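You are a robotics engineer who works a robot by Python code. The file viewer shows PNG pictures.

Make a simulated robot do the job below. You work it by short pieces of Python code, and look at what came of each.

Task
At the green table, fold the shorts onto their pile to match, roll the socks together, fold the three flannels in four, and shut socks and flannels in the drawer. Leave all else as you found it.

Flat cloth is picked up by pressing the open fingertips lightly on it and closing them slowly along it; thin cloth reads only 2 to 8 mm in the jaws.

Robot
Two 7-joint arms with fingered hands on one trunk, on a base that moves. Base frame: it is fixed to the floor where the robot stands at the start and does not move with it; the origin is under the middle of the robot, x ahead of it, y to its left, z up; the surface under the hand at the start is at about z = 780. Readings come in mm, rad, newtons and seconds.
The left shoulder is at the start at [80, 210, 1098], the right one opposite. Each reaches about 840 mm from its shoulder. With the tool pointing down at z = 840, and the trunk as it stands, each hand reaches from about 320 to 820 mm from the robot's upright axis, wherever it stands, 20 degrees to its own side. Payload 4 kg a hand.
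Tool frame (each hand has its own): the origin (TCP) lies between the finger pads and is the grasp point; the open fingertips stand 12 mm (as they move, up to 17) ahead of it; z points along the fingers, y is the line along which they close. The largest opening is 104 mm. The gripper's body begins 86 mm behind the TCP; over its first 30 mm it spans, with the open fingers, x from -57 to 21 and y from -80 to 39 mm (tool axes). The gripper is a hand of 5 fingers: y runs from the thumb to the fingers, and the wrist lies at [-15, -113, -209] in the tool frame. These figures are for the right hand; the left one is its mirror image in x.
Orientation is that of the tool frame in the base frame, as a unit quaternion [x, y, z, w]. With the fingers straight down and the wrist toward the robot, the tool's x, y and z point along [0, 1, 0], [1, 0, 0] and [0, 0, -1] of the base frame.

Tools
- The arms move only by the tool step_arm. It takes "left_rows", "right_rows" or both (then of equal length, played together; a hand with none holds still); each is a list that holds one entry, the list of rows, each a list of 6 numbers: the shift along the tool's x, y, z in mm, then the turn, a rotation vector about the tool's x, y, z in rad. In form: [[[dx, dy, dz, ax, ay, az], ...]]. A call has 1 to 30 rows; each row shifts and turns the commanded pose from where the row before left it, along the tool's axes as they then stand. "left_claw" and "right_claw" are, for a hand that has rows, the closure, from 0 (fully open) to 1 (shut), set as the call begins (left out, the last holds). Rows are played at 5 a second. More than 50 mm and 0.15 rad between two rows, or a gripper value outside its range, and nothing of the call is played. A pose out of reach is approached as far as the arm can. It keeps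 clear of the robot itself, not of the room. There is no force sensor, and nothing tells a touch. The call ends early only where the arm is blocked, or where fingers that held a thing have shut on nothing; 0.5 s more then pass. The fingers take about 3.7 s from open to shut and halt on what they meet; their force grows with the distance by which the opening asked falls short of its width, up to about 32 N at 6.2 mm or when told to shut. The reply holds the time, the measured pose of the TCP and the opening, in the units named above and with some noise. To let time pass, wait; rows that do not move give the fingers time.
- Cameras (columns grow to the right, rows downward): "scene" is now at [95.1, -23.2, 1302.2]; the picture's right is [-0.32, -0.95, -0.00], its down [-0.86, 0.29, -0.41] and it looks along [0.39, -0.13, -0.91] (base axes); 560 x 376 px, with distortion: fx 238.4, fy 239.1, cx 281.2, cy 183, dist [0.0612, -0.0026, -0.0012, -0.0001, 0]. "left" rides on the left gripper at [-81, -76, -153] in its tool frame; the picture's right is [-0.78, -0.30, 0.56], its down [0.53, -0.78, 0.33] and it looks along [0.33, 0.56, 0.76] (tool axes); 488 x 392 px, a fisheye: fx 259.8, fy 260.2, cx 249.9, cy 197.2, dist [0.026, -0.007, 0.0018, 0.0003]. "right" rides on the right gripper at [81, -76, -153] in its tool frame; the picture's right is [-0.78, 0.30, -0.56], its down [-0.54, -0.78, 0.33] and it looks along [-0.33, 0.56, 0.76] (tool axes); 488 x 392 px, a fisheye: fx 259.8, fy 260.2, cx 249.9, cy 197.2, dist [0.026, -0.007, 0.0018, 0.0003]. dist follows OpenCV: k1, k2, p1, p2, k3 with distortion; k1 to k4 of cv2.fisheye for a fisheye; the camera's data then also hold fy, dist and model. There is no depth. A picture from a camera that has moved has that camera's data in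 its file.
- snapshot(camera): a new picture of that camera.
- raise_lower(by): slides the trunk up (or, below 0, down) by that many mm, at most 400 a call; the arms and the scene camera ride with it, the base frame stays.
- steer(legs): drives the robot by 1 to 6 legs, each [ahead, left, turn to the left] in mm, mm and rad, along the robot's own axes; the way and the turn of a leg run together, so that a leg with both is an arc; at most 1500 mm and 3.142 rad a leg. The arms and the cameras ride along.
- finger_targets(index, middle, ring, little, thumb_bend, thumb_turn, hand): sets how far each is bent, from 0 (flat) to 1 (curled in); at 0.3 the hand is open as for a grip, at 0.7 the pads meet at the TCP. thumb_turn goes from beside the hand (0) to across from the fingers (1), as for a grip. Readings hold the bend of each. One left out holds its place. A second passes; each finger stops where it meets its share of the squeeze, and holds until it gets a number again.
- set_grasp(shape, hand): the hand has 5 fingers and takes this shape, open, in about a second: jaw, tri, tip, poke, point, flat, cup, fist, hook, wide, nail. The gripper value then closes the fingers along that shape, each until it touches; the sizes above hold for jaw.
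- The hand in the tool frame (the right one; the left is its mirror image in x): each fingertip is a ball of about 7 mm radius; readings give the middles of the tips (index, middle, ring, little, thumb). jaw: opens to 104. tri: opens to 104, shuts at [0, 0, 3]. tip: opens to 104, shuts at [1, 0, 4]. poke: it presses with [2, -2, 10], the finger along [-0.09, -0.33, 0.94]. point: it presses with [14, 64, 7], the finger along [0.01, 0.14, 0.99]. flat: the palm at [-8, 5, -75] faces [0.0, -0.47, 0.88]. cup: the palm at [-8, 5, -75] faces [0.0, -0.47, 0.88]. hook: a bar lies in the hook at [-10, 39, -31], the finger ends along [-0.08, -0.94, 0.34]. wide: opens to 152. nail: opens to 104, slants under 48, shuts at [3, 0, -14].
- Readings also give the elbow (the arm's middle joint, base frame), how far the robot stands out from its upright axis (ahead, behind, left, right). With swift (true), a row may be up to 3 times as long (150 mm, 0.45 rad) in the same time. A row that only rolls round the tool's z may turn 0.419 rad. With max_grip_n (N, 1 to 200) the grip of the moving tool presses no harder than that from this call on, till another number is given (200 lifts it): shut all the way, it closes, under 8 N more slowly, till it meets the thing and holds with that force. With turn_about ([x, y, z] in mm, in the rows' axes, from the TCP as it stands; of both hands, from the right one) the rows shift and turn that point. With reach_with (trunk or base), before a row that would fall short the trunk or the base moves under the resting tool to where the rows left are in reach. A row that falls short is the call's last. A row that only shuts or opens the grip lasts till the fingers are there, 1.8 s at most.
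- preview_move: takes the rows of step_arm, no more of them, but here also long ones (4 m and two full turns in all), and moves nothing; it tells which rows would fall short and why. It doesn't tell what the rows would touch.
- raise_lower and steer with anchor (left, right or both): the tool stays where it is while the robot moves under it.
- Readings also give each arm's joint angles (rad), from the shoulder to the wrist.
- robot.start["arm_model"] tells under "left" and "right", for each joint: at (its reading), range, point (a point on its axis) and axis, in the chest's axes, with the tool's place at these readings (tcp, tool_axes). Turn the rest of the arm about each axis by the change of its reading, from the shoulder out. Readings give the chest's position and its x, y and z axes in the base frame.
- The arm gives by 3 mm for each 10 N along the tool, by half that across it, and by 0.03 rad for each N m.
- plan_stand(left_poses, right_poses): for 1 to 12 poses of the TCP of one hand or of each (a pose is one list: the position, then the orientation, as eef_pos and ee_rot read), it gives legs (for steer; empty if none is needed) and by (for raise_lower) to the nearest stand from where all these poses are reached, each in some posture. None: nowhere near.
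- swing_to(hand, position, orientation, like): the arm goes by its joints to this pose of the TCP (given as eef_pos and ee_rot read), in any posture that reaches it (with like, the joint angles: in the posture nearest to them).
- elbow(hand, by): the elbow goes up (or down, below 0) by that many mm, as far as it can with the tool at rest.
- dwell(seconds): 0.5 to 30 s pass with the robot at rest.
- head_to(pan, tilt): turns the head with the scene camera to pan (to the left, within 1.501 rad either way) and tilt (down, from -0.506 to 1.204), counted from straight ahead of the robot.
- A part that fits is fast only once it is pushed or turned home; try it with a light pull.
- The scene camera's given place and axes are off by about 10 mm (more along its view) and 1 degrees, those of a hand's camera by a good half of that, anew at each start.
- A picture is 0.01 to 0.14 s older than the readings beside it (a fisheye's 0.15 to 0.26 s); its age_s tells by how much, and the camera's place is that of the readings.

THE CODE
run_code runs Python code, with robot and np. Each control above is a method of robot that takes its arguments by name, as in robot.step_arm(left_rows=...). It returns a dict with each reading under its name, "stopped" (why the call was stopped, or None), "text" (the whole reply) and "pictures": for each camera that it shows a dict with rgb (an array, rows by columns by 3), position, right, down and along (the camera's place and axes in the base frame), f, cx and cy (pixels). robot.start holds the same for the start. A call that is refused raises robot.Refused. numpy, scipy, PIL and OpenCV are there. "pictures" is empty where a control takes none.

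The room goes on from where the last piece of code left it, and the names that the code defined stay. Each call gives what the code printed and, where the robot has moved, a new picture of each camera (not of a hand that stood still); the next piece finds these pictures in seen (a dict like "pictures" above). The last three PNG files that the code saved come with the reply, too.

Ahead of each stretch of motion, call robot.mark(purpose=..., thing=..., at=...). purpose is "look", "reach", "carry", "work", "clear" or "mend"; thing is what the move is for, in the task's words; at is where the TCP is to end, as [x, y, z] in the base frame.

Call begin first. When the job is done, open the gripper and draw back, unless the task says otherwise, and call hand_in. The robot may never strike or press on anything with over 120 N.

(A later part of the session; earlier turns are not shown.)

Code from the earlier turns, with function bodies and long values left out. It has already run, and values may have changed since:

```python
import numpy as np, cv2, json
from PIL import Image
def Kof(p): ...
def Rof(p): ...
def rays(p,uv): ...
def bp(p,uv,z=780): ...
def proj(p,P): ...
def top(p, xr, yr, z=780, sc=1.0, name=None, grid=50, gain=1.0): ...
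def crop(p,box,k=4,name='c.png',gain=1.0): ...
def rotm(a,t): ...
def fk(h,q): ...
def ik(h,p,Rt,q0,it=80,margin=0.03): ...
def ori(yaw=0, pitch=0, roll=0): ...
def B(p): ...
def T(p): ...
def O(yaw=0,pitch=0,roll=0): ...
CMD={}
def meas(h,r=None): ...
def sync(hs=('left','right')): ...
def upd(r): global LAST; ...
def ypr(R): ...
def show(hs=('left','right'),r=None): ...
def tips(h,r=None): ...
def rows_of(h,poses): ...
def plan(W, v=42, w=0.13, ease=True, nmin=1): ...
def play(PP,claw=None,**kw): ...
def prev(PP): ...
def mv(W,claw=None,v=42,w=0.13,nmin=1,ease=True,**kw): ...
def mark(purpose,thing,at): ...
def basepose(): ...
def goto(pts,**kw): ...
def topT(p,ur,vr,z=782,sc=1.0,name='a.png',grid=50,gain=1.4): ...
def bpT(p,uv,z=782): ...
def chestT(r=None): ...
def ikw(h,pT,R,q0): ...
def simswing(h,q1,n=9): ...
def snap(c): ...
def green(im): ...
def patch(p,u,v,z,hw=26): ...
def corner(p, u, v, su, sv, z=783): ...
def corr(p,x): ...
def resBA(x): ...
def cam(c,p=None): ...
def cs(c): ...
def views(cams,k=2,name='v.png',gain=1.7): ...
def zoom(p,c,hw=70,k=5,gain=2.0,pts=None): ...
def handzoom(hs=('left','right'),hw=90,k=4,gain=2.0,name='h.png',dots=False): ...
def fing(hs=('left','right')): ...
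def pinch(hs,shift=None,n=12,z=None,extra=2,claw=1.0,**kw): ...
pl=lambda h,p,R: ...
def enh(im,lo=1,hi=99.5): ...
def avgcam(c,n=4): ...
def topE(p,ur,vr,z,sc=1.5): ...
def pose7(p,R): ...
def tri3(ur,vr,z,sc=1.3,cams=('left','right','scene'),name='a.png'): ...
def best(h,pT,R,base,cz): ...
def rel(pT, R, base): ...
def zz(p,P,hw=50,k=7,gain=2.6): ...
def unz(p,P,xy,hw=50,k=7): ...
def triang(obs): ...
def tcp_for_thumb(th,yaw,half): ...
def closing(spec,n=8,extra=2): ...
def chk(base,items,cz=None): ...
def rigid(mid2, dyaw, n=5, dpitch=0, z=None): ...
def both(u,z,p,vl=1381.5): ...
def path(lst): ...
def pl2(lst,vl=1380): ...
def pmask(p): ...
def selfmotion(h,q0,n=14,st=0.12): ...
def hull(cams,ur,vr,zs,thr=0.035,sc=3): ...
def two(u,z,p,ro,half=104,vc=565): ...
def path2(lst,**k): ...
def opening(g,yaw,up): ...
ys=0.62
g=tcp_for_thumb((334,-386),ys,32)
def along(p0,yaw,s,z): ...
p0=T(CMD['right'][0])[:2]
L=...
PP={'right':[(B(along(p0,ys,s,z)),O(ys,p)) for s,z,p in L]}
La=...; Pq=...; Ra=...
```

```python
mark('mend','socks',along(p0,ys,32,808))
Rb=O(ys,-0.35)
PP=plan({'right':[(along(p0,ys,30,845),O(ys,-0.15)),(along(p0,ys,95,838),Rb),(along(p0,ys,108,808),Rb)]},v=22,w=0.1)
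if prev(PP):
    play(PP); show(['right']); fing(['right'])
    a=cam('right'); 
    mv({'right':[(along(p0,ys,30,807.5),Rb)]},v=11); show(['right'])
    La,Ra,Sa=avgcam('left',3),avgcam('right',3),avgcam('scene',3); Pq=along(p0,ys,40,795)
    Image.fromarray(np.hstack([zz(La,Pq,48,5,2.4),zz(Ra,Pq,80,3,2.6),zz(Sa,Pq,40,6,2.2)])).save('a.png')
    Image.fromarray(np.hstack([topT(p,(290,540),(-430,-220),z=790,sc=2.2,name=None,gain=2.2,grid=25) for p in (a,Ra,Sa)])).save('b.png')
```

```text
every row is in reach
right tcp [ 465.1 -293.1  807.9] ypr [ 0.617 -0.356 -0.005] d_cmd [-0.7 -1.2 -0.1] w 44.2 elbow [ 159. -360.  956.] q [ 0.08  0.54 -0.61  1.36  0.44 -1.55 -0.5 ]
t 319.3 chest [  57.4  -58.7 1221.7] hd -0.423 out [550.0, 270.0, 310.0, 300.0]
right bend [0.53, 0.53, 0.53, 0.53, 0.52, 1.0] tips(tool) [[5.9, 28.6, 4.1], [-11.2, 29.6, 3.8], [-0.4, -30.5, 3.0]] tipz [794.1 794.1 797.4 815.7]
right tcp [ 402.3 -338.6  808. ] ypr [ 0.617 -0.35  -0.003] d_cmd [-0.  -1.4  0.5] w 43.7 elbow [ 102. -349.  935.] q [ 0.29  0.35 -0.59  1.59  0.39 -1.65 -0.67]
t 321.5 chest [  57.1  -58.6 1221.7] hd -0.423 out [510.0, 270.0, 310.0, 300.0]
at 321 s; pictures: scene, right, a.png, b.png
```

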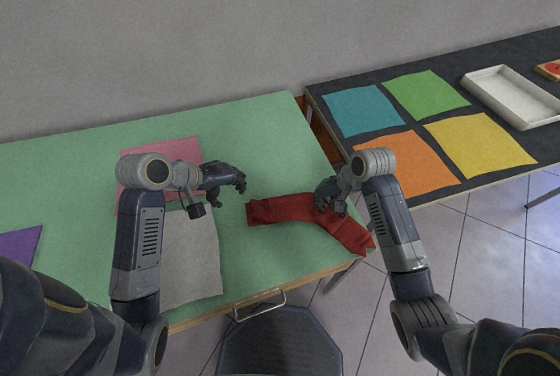

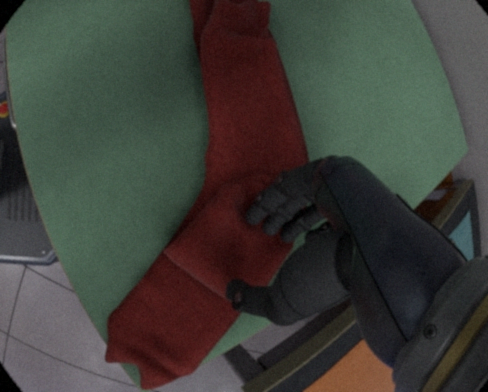

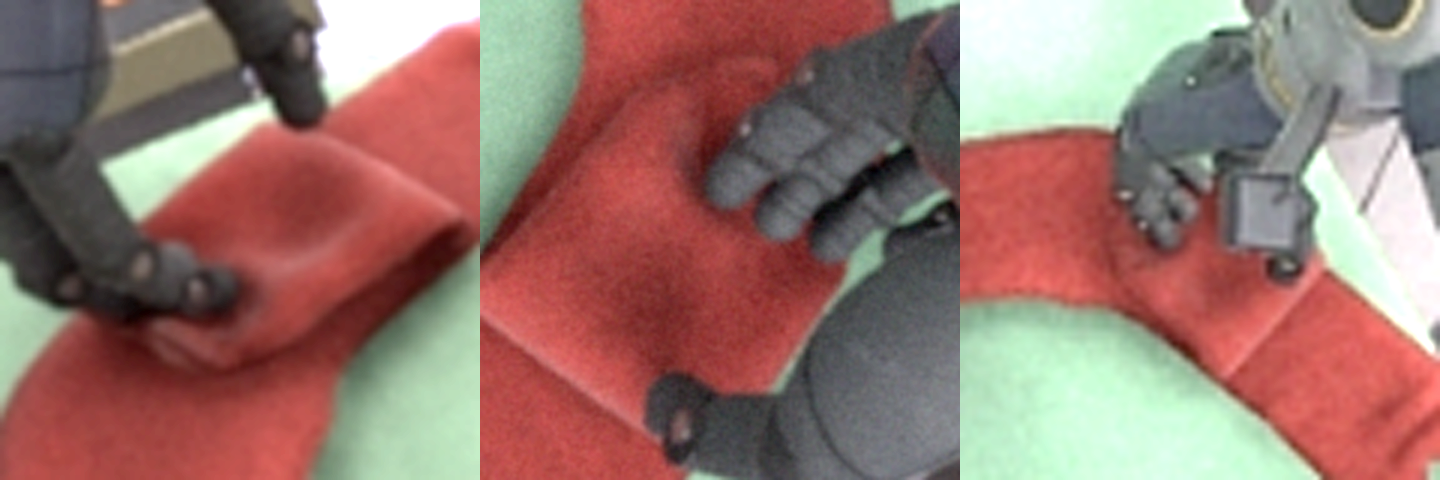

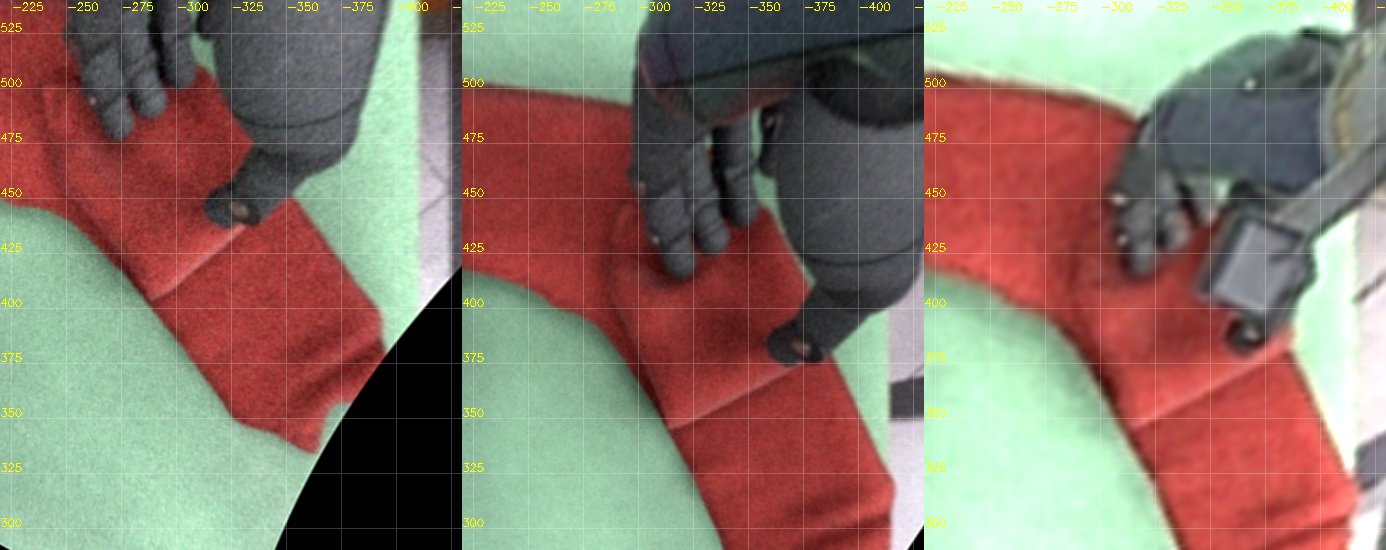

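```python
ps=avgcam('scene'); pr=avgcam('right'); pl=avgcam('left')
views([ps],k=2.5,name='s.png',gain=1.5)
views([pl,pr],k=2,name='v.png')
topT(ps,(180,620),(-500,0),z=783,sc=2.2,name='a.png',gain=1.8)
show(); fing()
print(np.round(tips('right')),np.round(tips('left')))
```

```text
left tcp [497.5 -71.9 884.6] ypr [-1.183e+00  3.300e-02  1.000e-03] d_cmd [0.1 0.1 0.4] w 50.7 elbow [232. 140. 924.] q [ 1.15  0.17 -1.03  2.01  0.64 -1.58 -0.68]
right tcp [ 402.3 -338.6  808. ] ypr [ 0.617 -0.35  -0.003] d_cmd [-0.  -1.4  0.5] w 43.7 elbow [ 102. -349.  935.] q [ 0.29  0.35 -0.59  1.59  0.39 -1.65 -0.67]
t 321.5 chest [  57.1  -58.6 1221.7] hd -0.423 out [510.0, 270.0, 310.0, 300.0]
left bend [0.51, 0.51, 0.51, 0.51, 0.5, 1.0] tips(tool) [[-5.3, 32.8, 4.4], [10.9, 31.8, 3.8], [-0.2, -33.0, 2.7]] tipz [881.3 881.8 885.6 880.8]
right bend [0.52, 0.53, 0.53, 0.53, 0.52, 1.0] tips(tool) [[5.5, 29.7, 4.9], [-11.2, 29.6, 3.8], [-0.4, -30.5, 3.0]] tipz [793.2 794.3 797.6 815.6]
[[ 421. -319.  793.]
 [ 430. -332.  794.]
 [ 442. -345.  798.]
 [ 455. -354.  809.]
 [ 378. -356.  816.]] [[ 505. -104.  881.]
 [ 520.  -97.  882.]
 [ 535.  -93.  886.]
 [ 549.  -87.  898.]
 [ 485.  -41.  881.]]
at 321 s; pictures: s.png, v.png, a.png
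```

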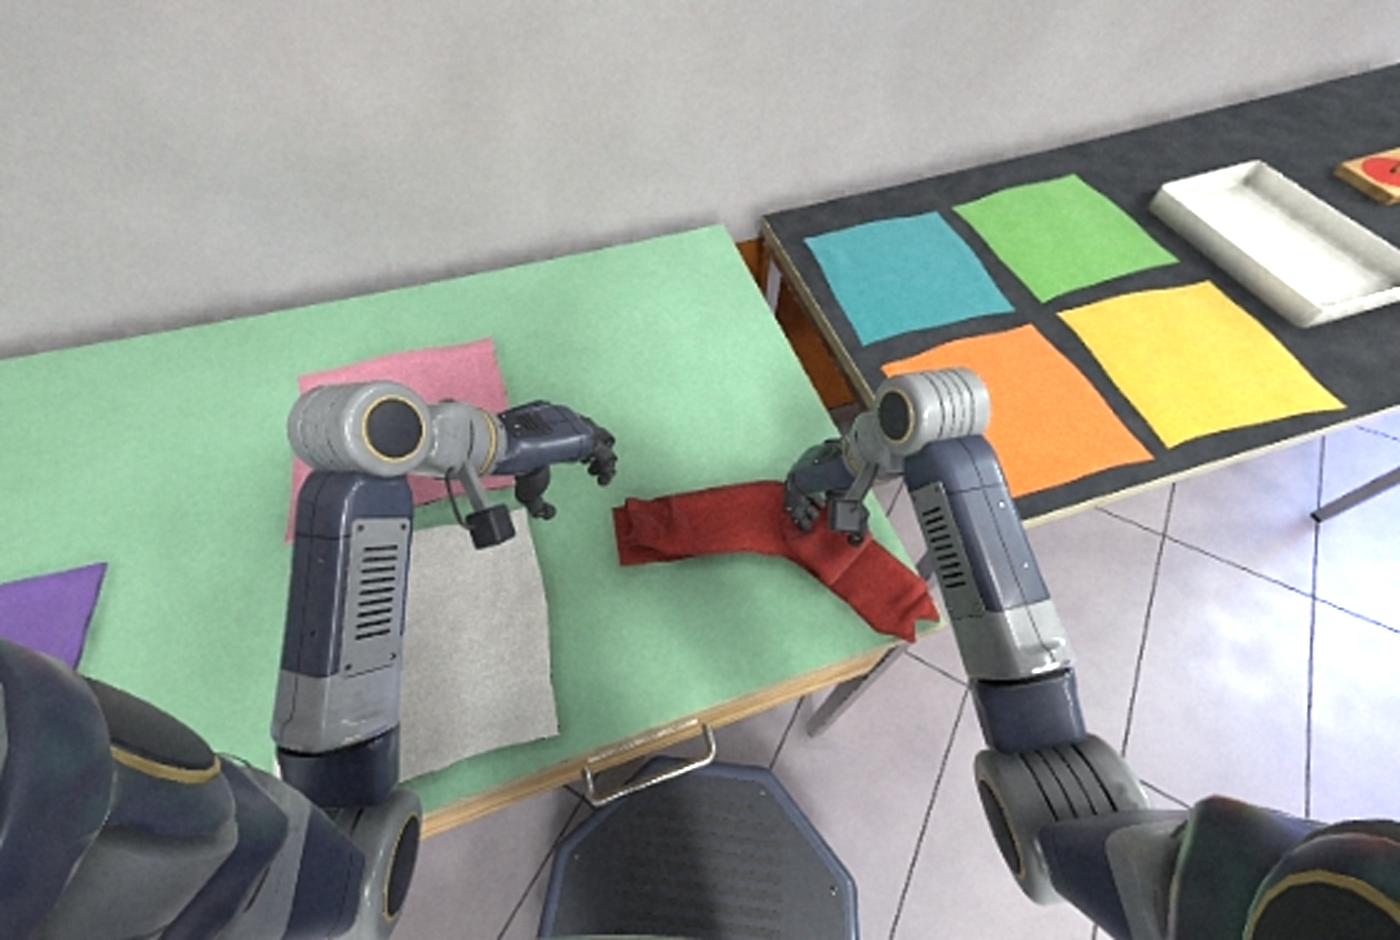

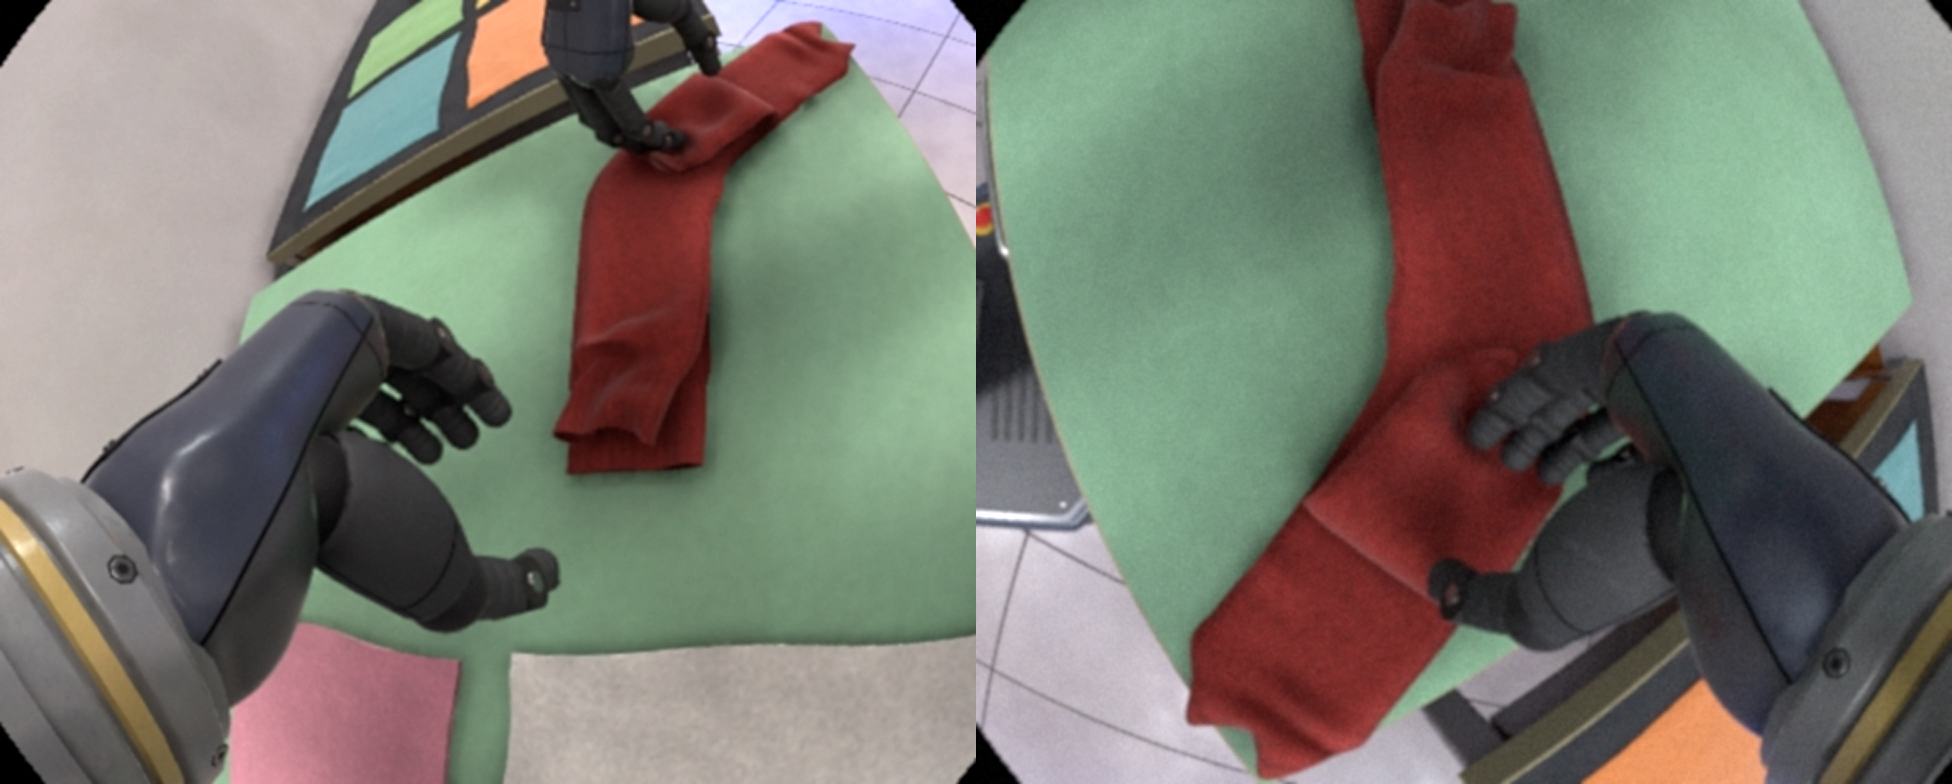

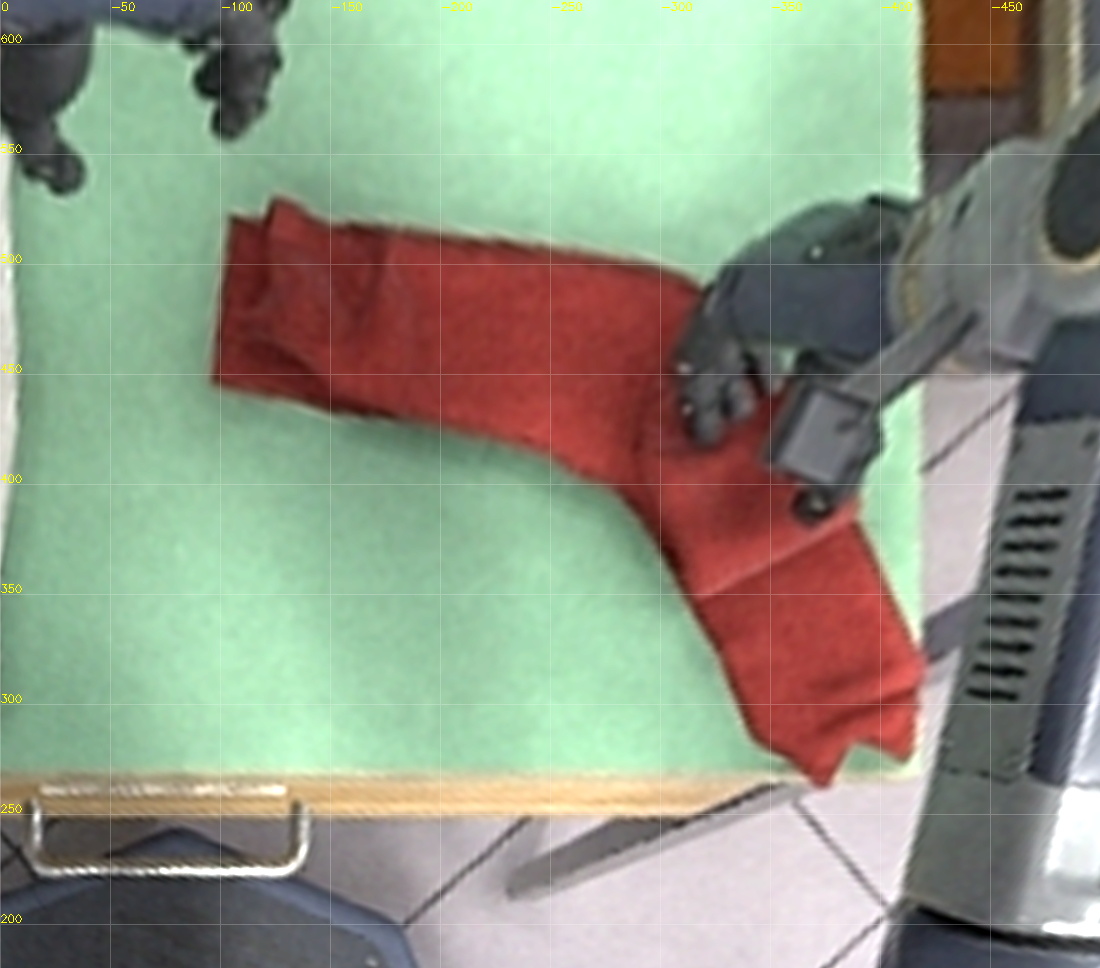

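```python
P=[300,-380,785]
ims=[zz(ps,P,30,10,2.4),zz(pl,P,30,10,2.6),zz(pr,P,75,4,2.6)]
Image.fromarray(np.hstack(ims)).save('h.png')
topT(pr,(230,530),(-450,-200),z=784,sc=3.2,name='a.png',gain=2.4)
for p in (ps,pl,pr): print(proj(p,B(P)), np.round(T(p['position'])))
```

```text
[[360.07902858 242.28388394]] [ 157. -102. 1434.]
[[404.78046643  24.38692971]] [ 394.  -27. 1034.]
[[149.240024   347.39067863]] [ 340. -279.  978.]
at 321 s; pictures: h.png, a.png
```

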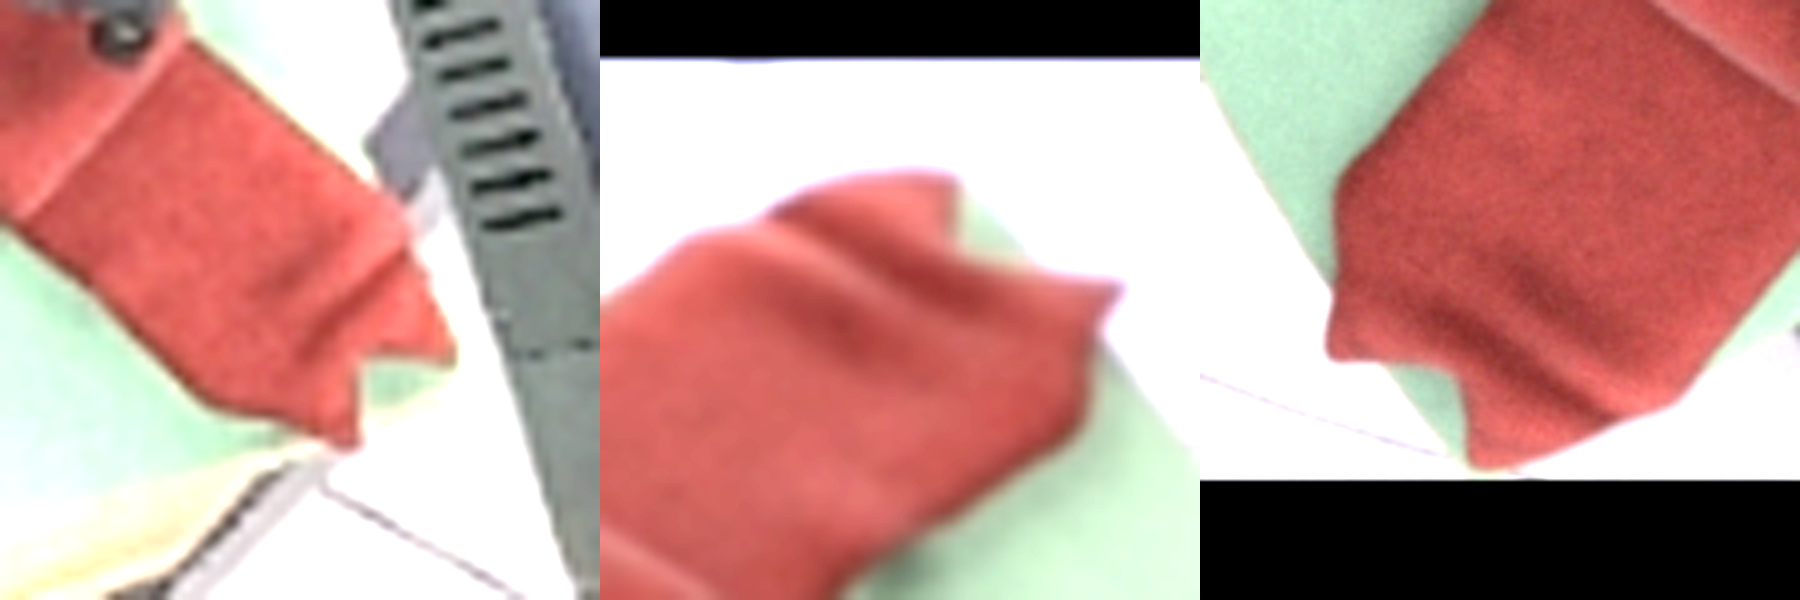

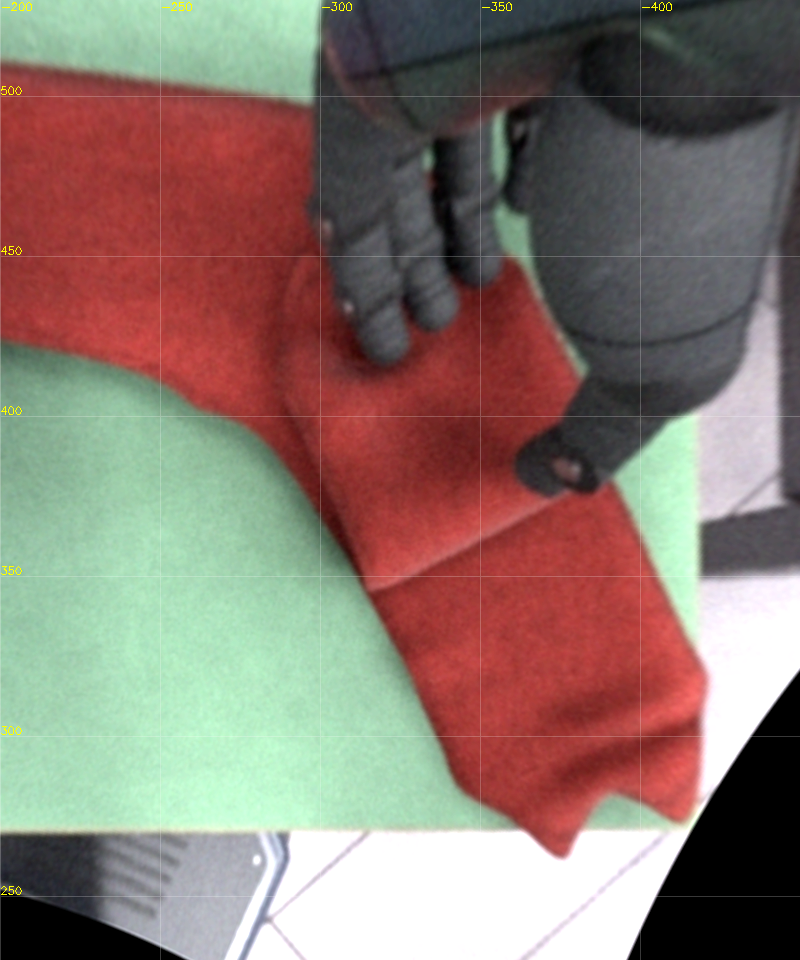

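```python
ys=0.46; n0=np.array([281.,-390.])
W={'right':[(along(n0,ys,105,828),O(0.57,-0.25)),(along(n0,ys,45,826),O(ys,-0.02)),(along(n0,ys,16,806),O(ys,0.06))]}
PP=plan(W,v=36)
ok=prev(PP)
if ok:
    mark('reach','socks',along(n0,ys,16,793))
    r=play(PP,{'right':0.48}); show(['right']); fing(['right']); print(np.round(tips('right')))
    handzoom(k=5)
```

```text
every row is in reach
right tcp [ 295.3 -384.2  806.4] ypr [ 0.459  0.061 -0.007] d_cmd [-0.  -1.3  0.4] w 53.6 elbow [   9. -223.  929.] q [ 0.7  -0.16 -0.23  1.93  0.65 -1.59 -1.29]
t 323.2 chest [  56.6  -58.6 1221.7] hd -0.423 out [480.0, 270.0, 310.0, 360.0]
right bend [0.49, 0.49, 0.49, 0.49, 0.5, 1.0] tips(tool) [[6.1, 34.3, 3.7], [-10.5, 34.3, 3.8], [0.2, -35.5, 3.1]] tipz [804.7 804.8 808.9 801.2]
[[ 324. -363.  805.]
 [ 331. -378.  805.]
 [ 339. -395.  809.]
 [ 346. -408.  821.]
 [ 264. -400.  801.]]
at 323 s; pictures: scene, right, h.png
```

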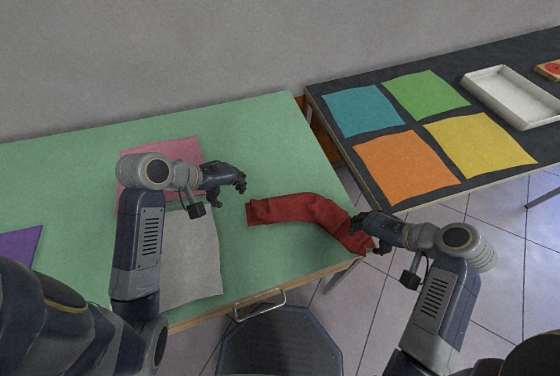

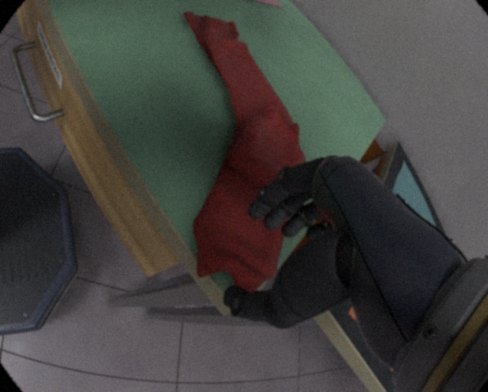

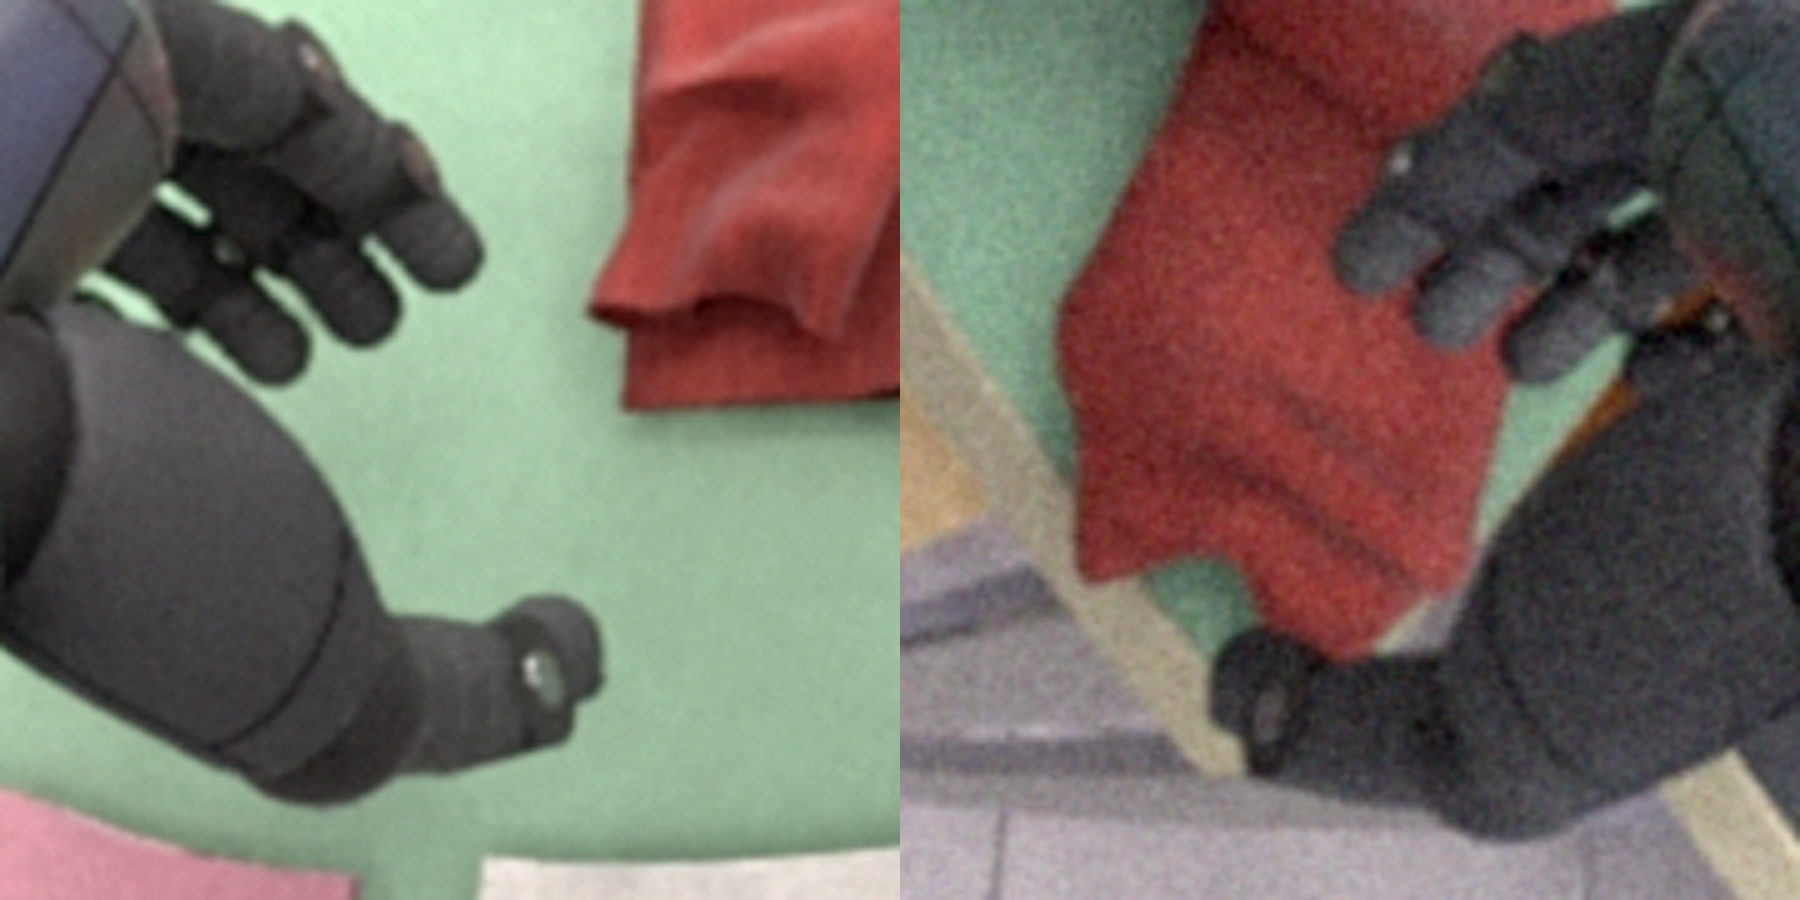

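```python
pr=avgcam('right',8); ps=avgcam('scene',4); PR_h=pr; PS_h=ps
a=zoom(pr,np.array([50,70]),70,7,2.4)
b=zoom(ps,np.array([260,305]),45,11,1.5)
H=min(a.shape[0],b.shape[0]); Image.fromarray(np.hstack([a[:H],b[:H]])).save('h.png')
views([pr,ps],k=2,name='v.png',gain=1.9)
```

```text
at 323 s; pictures: h.png
```

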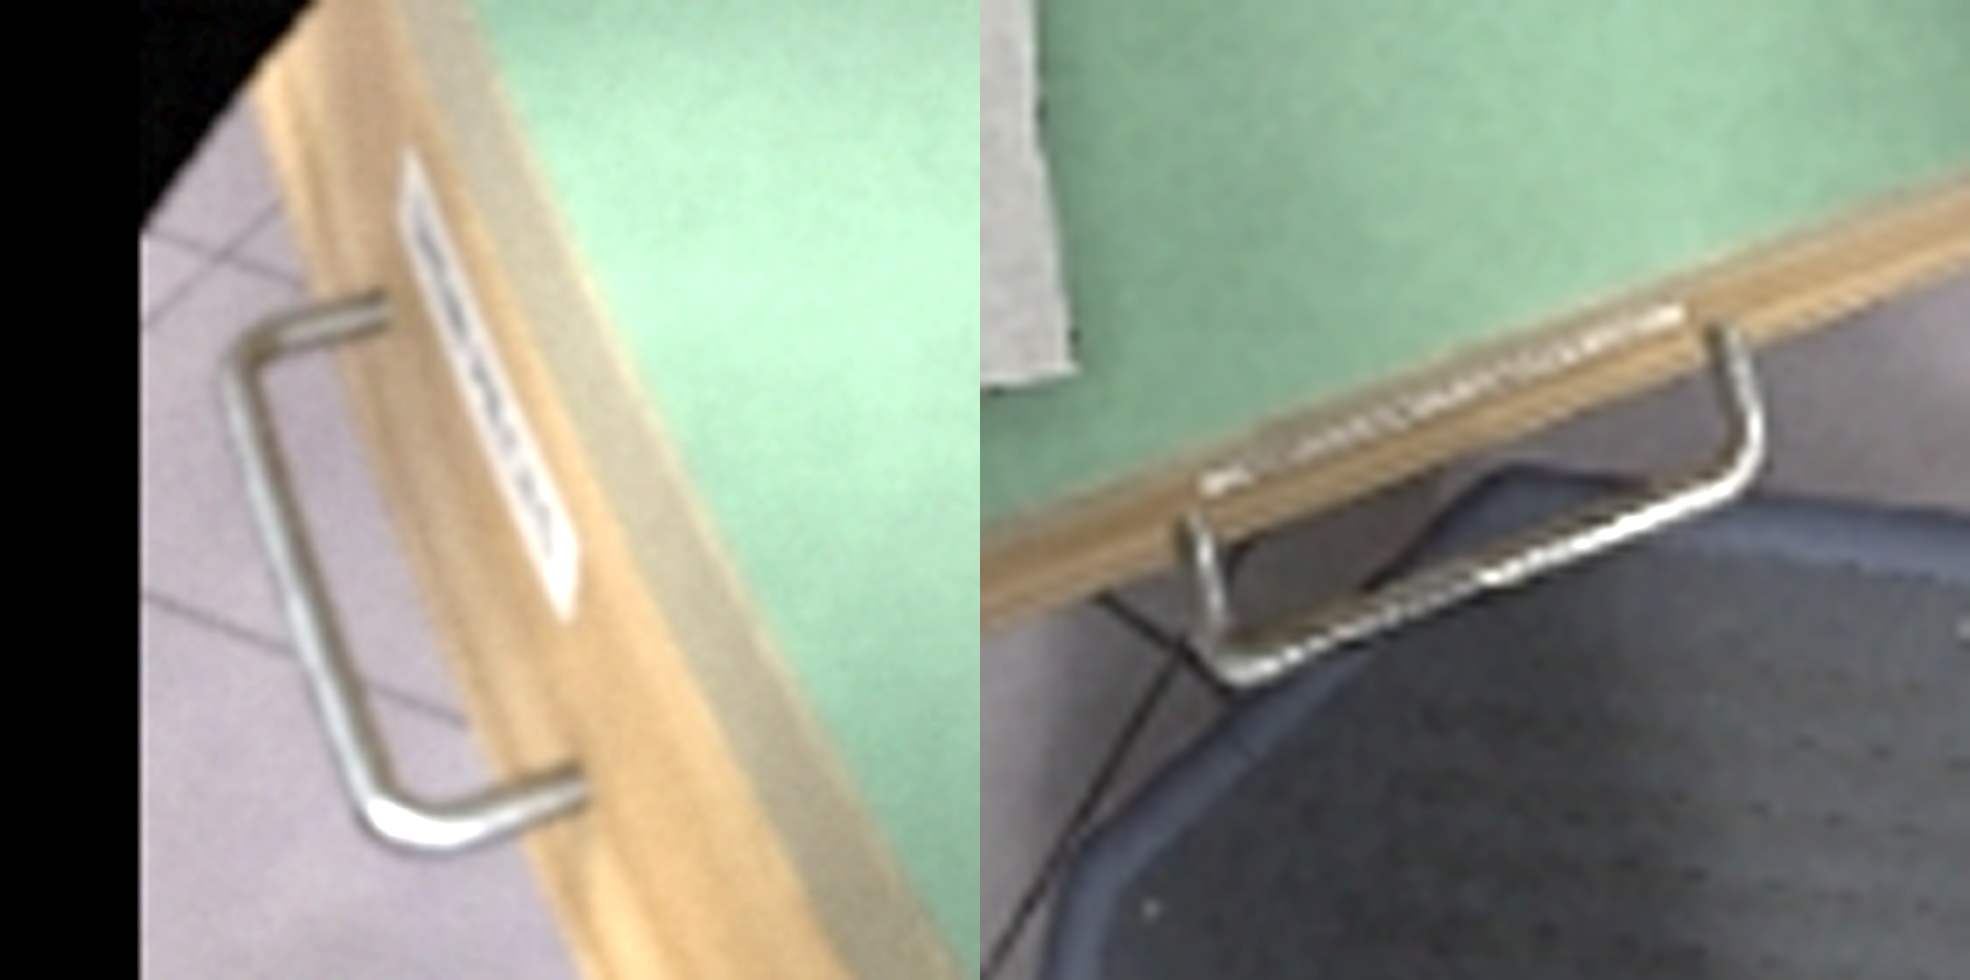

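```python
def a2(xy): return np.array([50,70])+np.array(xy)/7-70-0.5
def b2(xy): return np.array([260,305])+(np.array(xy)-[980,0])/11-45-0.5
for nm,a,b in [('rootL',(385,310),(1193,522)),('rootR',(588,785),(1718,335)),('cornerL',(240,355),(1232,672)),('cornerR',(410,830),(1745,470))]:
    print(nm,triang([(PR_h,a2(a)),(PS_h,b2(b))]))
# scoop
mark('reach','socks',along(n0,ys,28,791))
g=np.array(along(n0,ys,16,0)[:2])+[-0.5,1.2]
r=mv({'right':[([*g,792.2],O(ys,0.06))]},v=8); fing(['right'])
PP=closing({'right':(g,ys,12,792.0,790.8,0.06,0.33)},n=9,extra=2)
r=play(PP,{'right':1.0}); show(['right']); fing(['right'])
handzoom(['right'],k=5)
```

```text
rootL (array([268.4,  -1.9, 685.4]), [1.0, 0.6])
rootR (array([ 268.8, -140.8,  682.7]), [0.4, 0.2])
cornerL (array([234.9,  -4.6, 685.6]), [0.4, 0.3])
cornerR (array([ 236.4, -137.3,  683.3]), [0.1, 0.1])
right bend [0.49, 0.49, 0.49, 0.49, 0.5, 1.0] tips(tool) [[6.1, 34.3, 3.7], [-10.5, 34.3, 3.8], [0.2, -35.5, 3.1]] tipz [790.8 790.7 794.8 787.1]
right tcp [ 293.8 -385.2  795.5] ypr [ 0.445  0.293 -0.01 ] d_cmd [-11.8  -8.9   4.7] w 13.0 elbow [   8. -205.  933.] q [ 0.78 -0.22 -0.13  1.82  0.91 -1.55 -1.52]
t 327.1 chest [  51.1  -59.4 1221.6] hd -0.424 out [480.0, 270.0, 310.0, 400.0]
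right bend [0.77, 0.75, 0.71, 0.72, 0.55, 0.99] tips(tool) [[5.1, -12.5, -4.1], [-10.5, -6.2, -2.1], [2.3, -29.7, 2.1]] tipz [795.8 795.8 795.3 784.9]
at 327 s; pictures: scene, right, left, h.png
```

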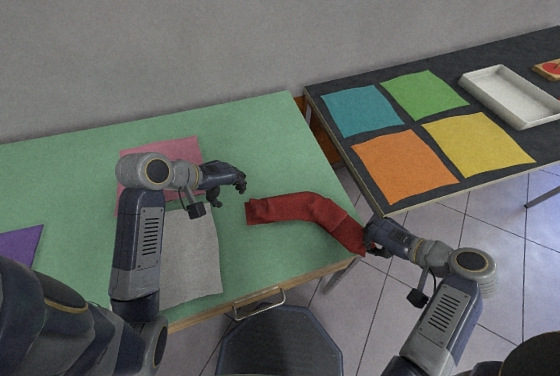

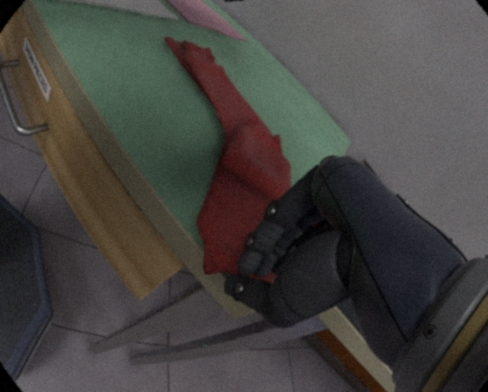

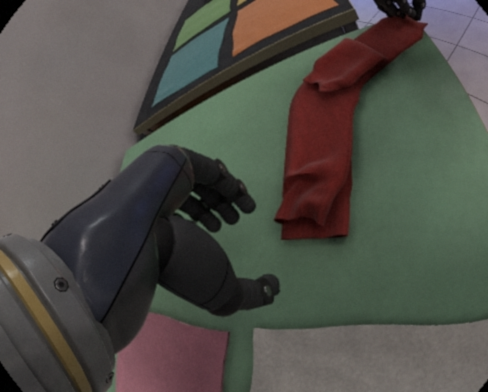

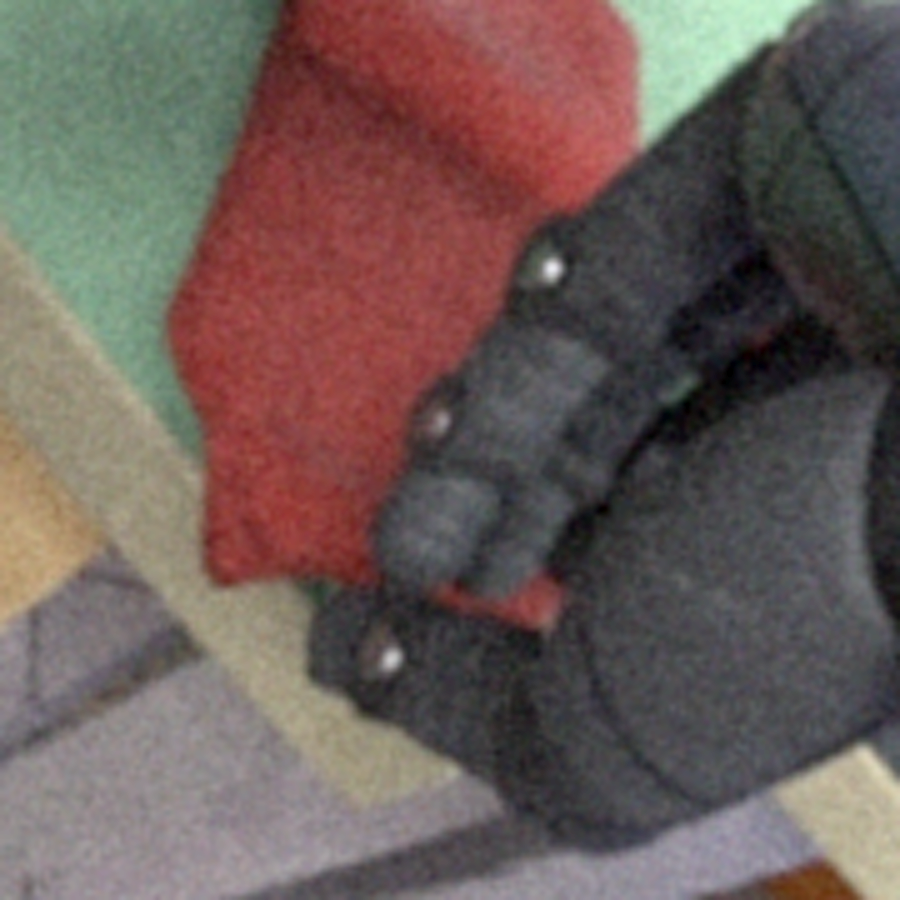

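```python
mark('mend','socks',along(n0,ys,28,806))
W={'right':[([296,-383,801],O(ys,0.24)),([298,-381,812],O(ys,0.12)),(np.array(along(n0,ys,27,808))+[-0.5,1.2,0],O(ys,0.03))]}
r=mv(W,{'right':0.48},v=9,w=0.06,nmin=8); show(['right']); fing(['right']); print(np.round(tips('right')))
pr=avgcam('right'); 
topT(pr,(230,480),(-450,-250),z=784,sc=3.6,name='a.png',gain=2.4)
```

```text
right tcp [ 304.5 -377.9  808.7] ypr [ 0.456  0.032 -0.007] d_cmd [-0.2 -1.1  0.7] w 54.1 elbow [   7. -229.  928.] q [ 0.65 -0.14 -0.26  1.94  0.61 -1.57 -1.21]
t 329.5 chest [  56.5  -58.5 1221.7] hd -0.423 out [480.0, 270.0, 310.0, 350.0]
right bend [0.49, 0.49, 0.49, 0.49, 0.49, 1.0] tips(tool) [[6.0, 33.8, 3.6], [-11.1, 33.8, 4.5], [-0.6, -34.8, 2.9]] tipz [806.1 805.4 810.  804.7]
[[ 332. -358.  806.]
 [ 340. -373.  805.]
 [ 349. -388.  810.]
 [ 356. -399.  822.]
 [ 274. -394.  805.]]
at 330 s; pictures: scene, right, left, a.png
```

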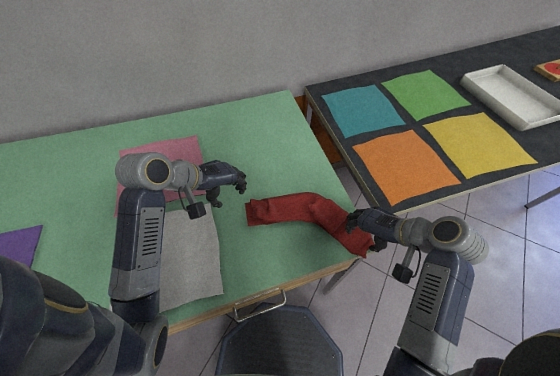

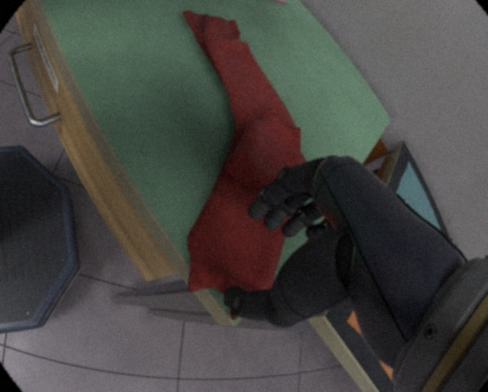

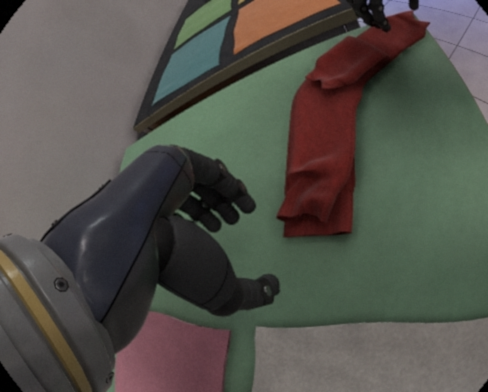

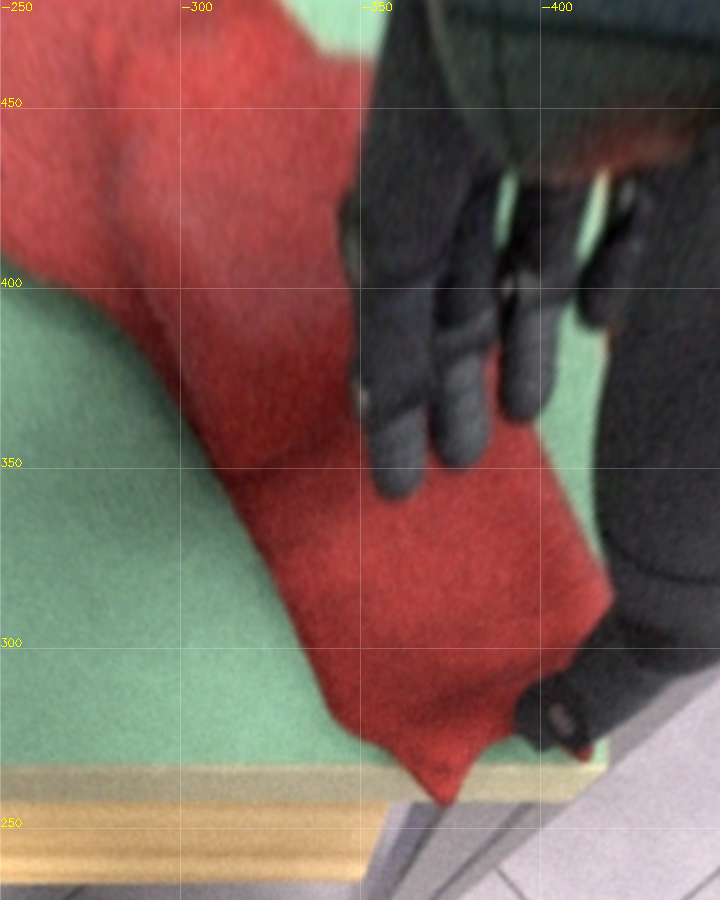

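```python
g=np.array(along(n0,ys,32,0)[:2])+[-0.5,1.0]
mark('reach','socks',[*g,791])
r=mv({'right':[([*g,791.3],O(ys,0.02))]},v=8); fing(['right']); show(['right'])
PP=closing({'right':(g,ys,3,791.2,790.8,0.02,0.04)},n=10,extra=2)
r=play(PP,{'right':1.0}); show(['right']); fing(['right'])
handzoom(['right'],k=5)
```

```text
right bend [0.49, 0.49, 0.49, 0.49, 0.49, 1.0] tips(tool) [[6.0, 33.8, 3.6], [-11.1, 33.8, 4.5], [-0.6, -34.8, 2.9]] tipz [789.  788.2 792.9 788.4]
right tcp [ 308.8 -376.1  792. ] ypr [ 0.457  0.019 -0.006] d_cmd [-0.4 -1.3  0.7] w 54.1 elbow [   6. -229.  928.] q [ 0.64 -0.15 -0.27  1.89  0.59 -1.52 -1.23]
t 330.6 chest [  56.4  -58.4 1221.8] hd -0.423 out [480.0, 270.0, 310.0, 340.0]
right tcp [ 311.8 -375.   792.4] ypr [ 0.454  0.038 -0.003] d_cmd [-0.1 -1.5  1.6] w 0.0 elbow [   6. -229.  928.] q [ 0.64 -0.15 -0.27  1.88  0.61 -1.51 -1.23]
t 335.4 chest [  56.3  -58.3 1221.7] hd -0.423 out [480.0, 270.0, 310.0, 340.0]
right bend [0.68, 0.71, 0.72, 0.72, 0.7, 1.0] tips(tool) [[7.1, 3.8, 5.2], [-14.2, 3.2, 3.8], [-0.4, -7.1, 3.1]] tipz [787.3 788.8 791.6 789. ]
at 335 s; pictures: scene, right, h.png
```

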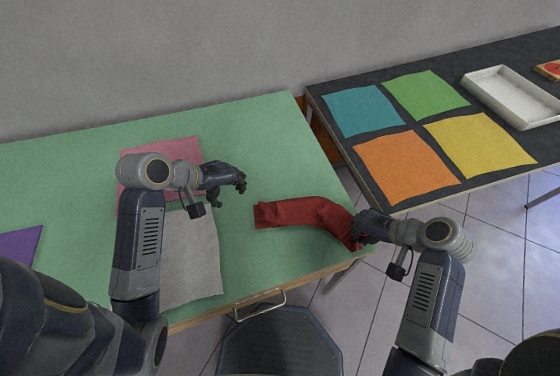

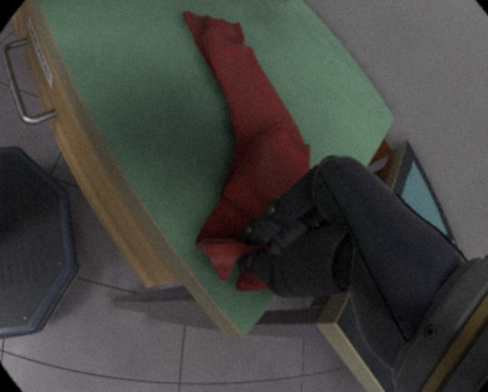

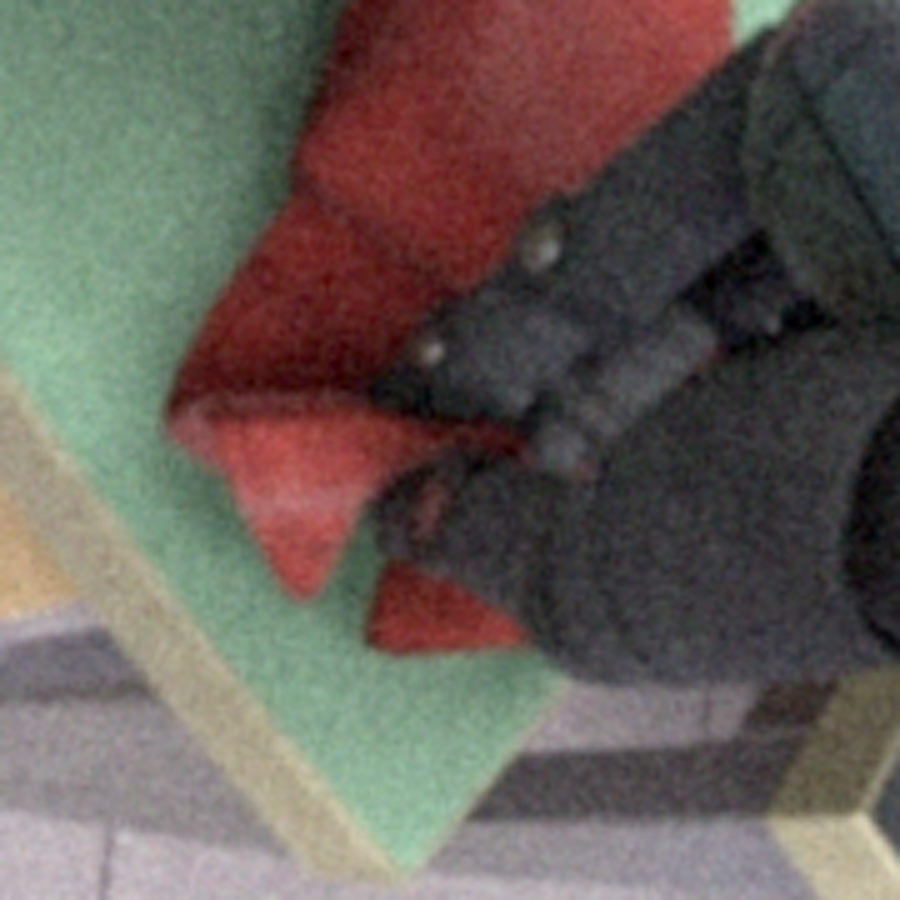

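```python
ps=avgcam('scene'); pr=avgcam('right'); pl=avgcam('left')
a=topT(ps,(240,540),(-450,-150),z=786,sc=2.6,name=None,gain=2.0)
b=topT(pr,(240,540),(-450,-150),z=786,sc=2.6,name=None,gain=2.6)
Image.fromarray(np.hstack([a,b])).save('a.png')
Image.fromarray(zz(pl,[380,-330,790],70,7,2.4)).save('h.png')
```

```text
at 335 s; pictures: a.png, h.png
```

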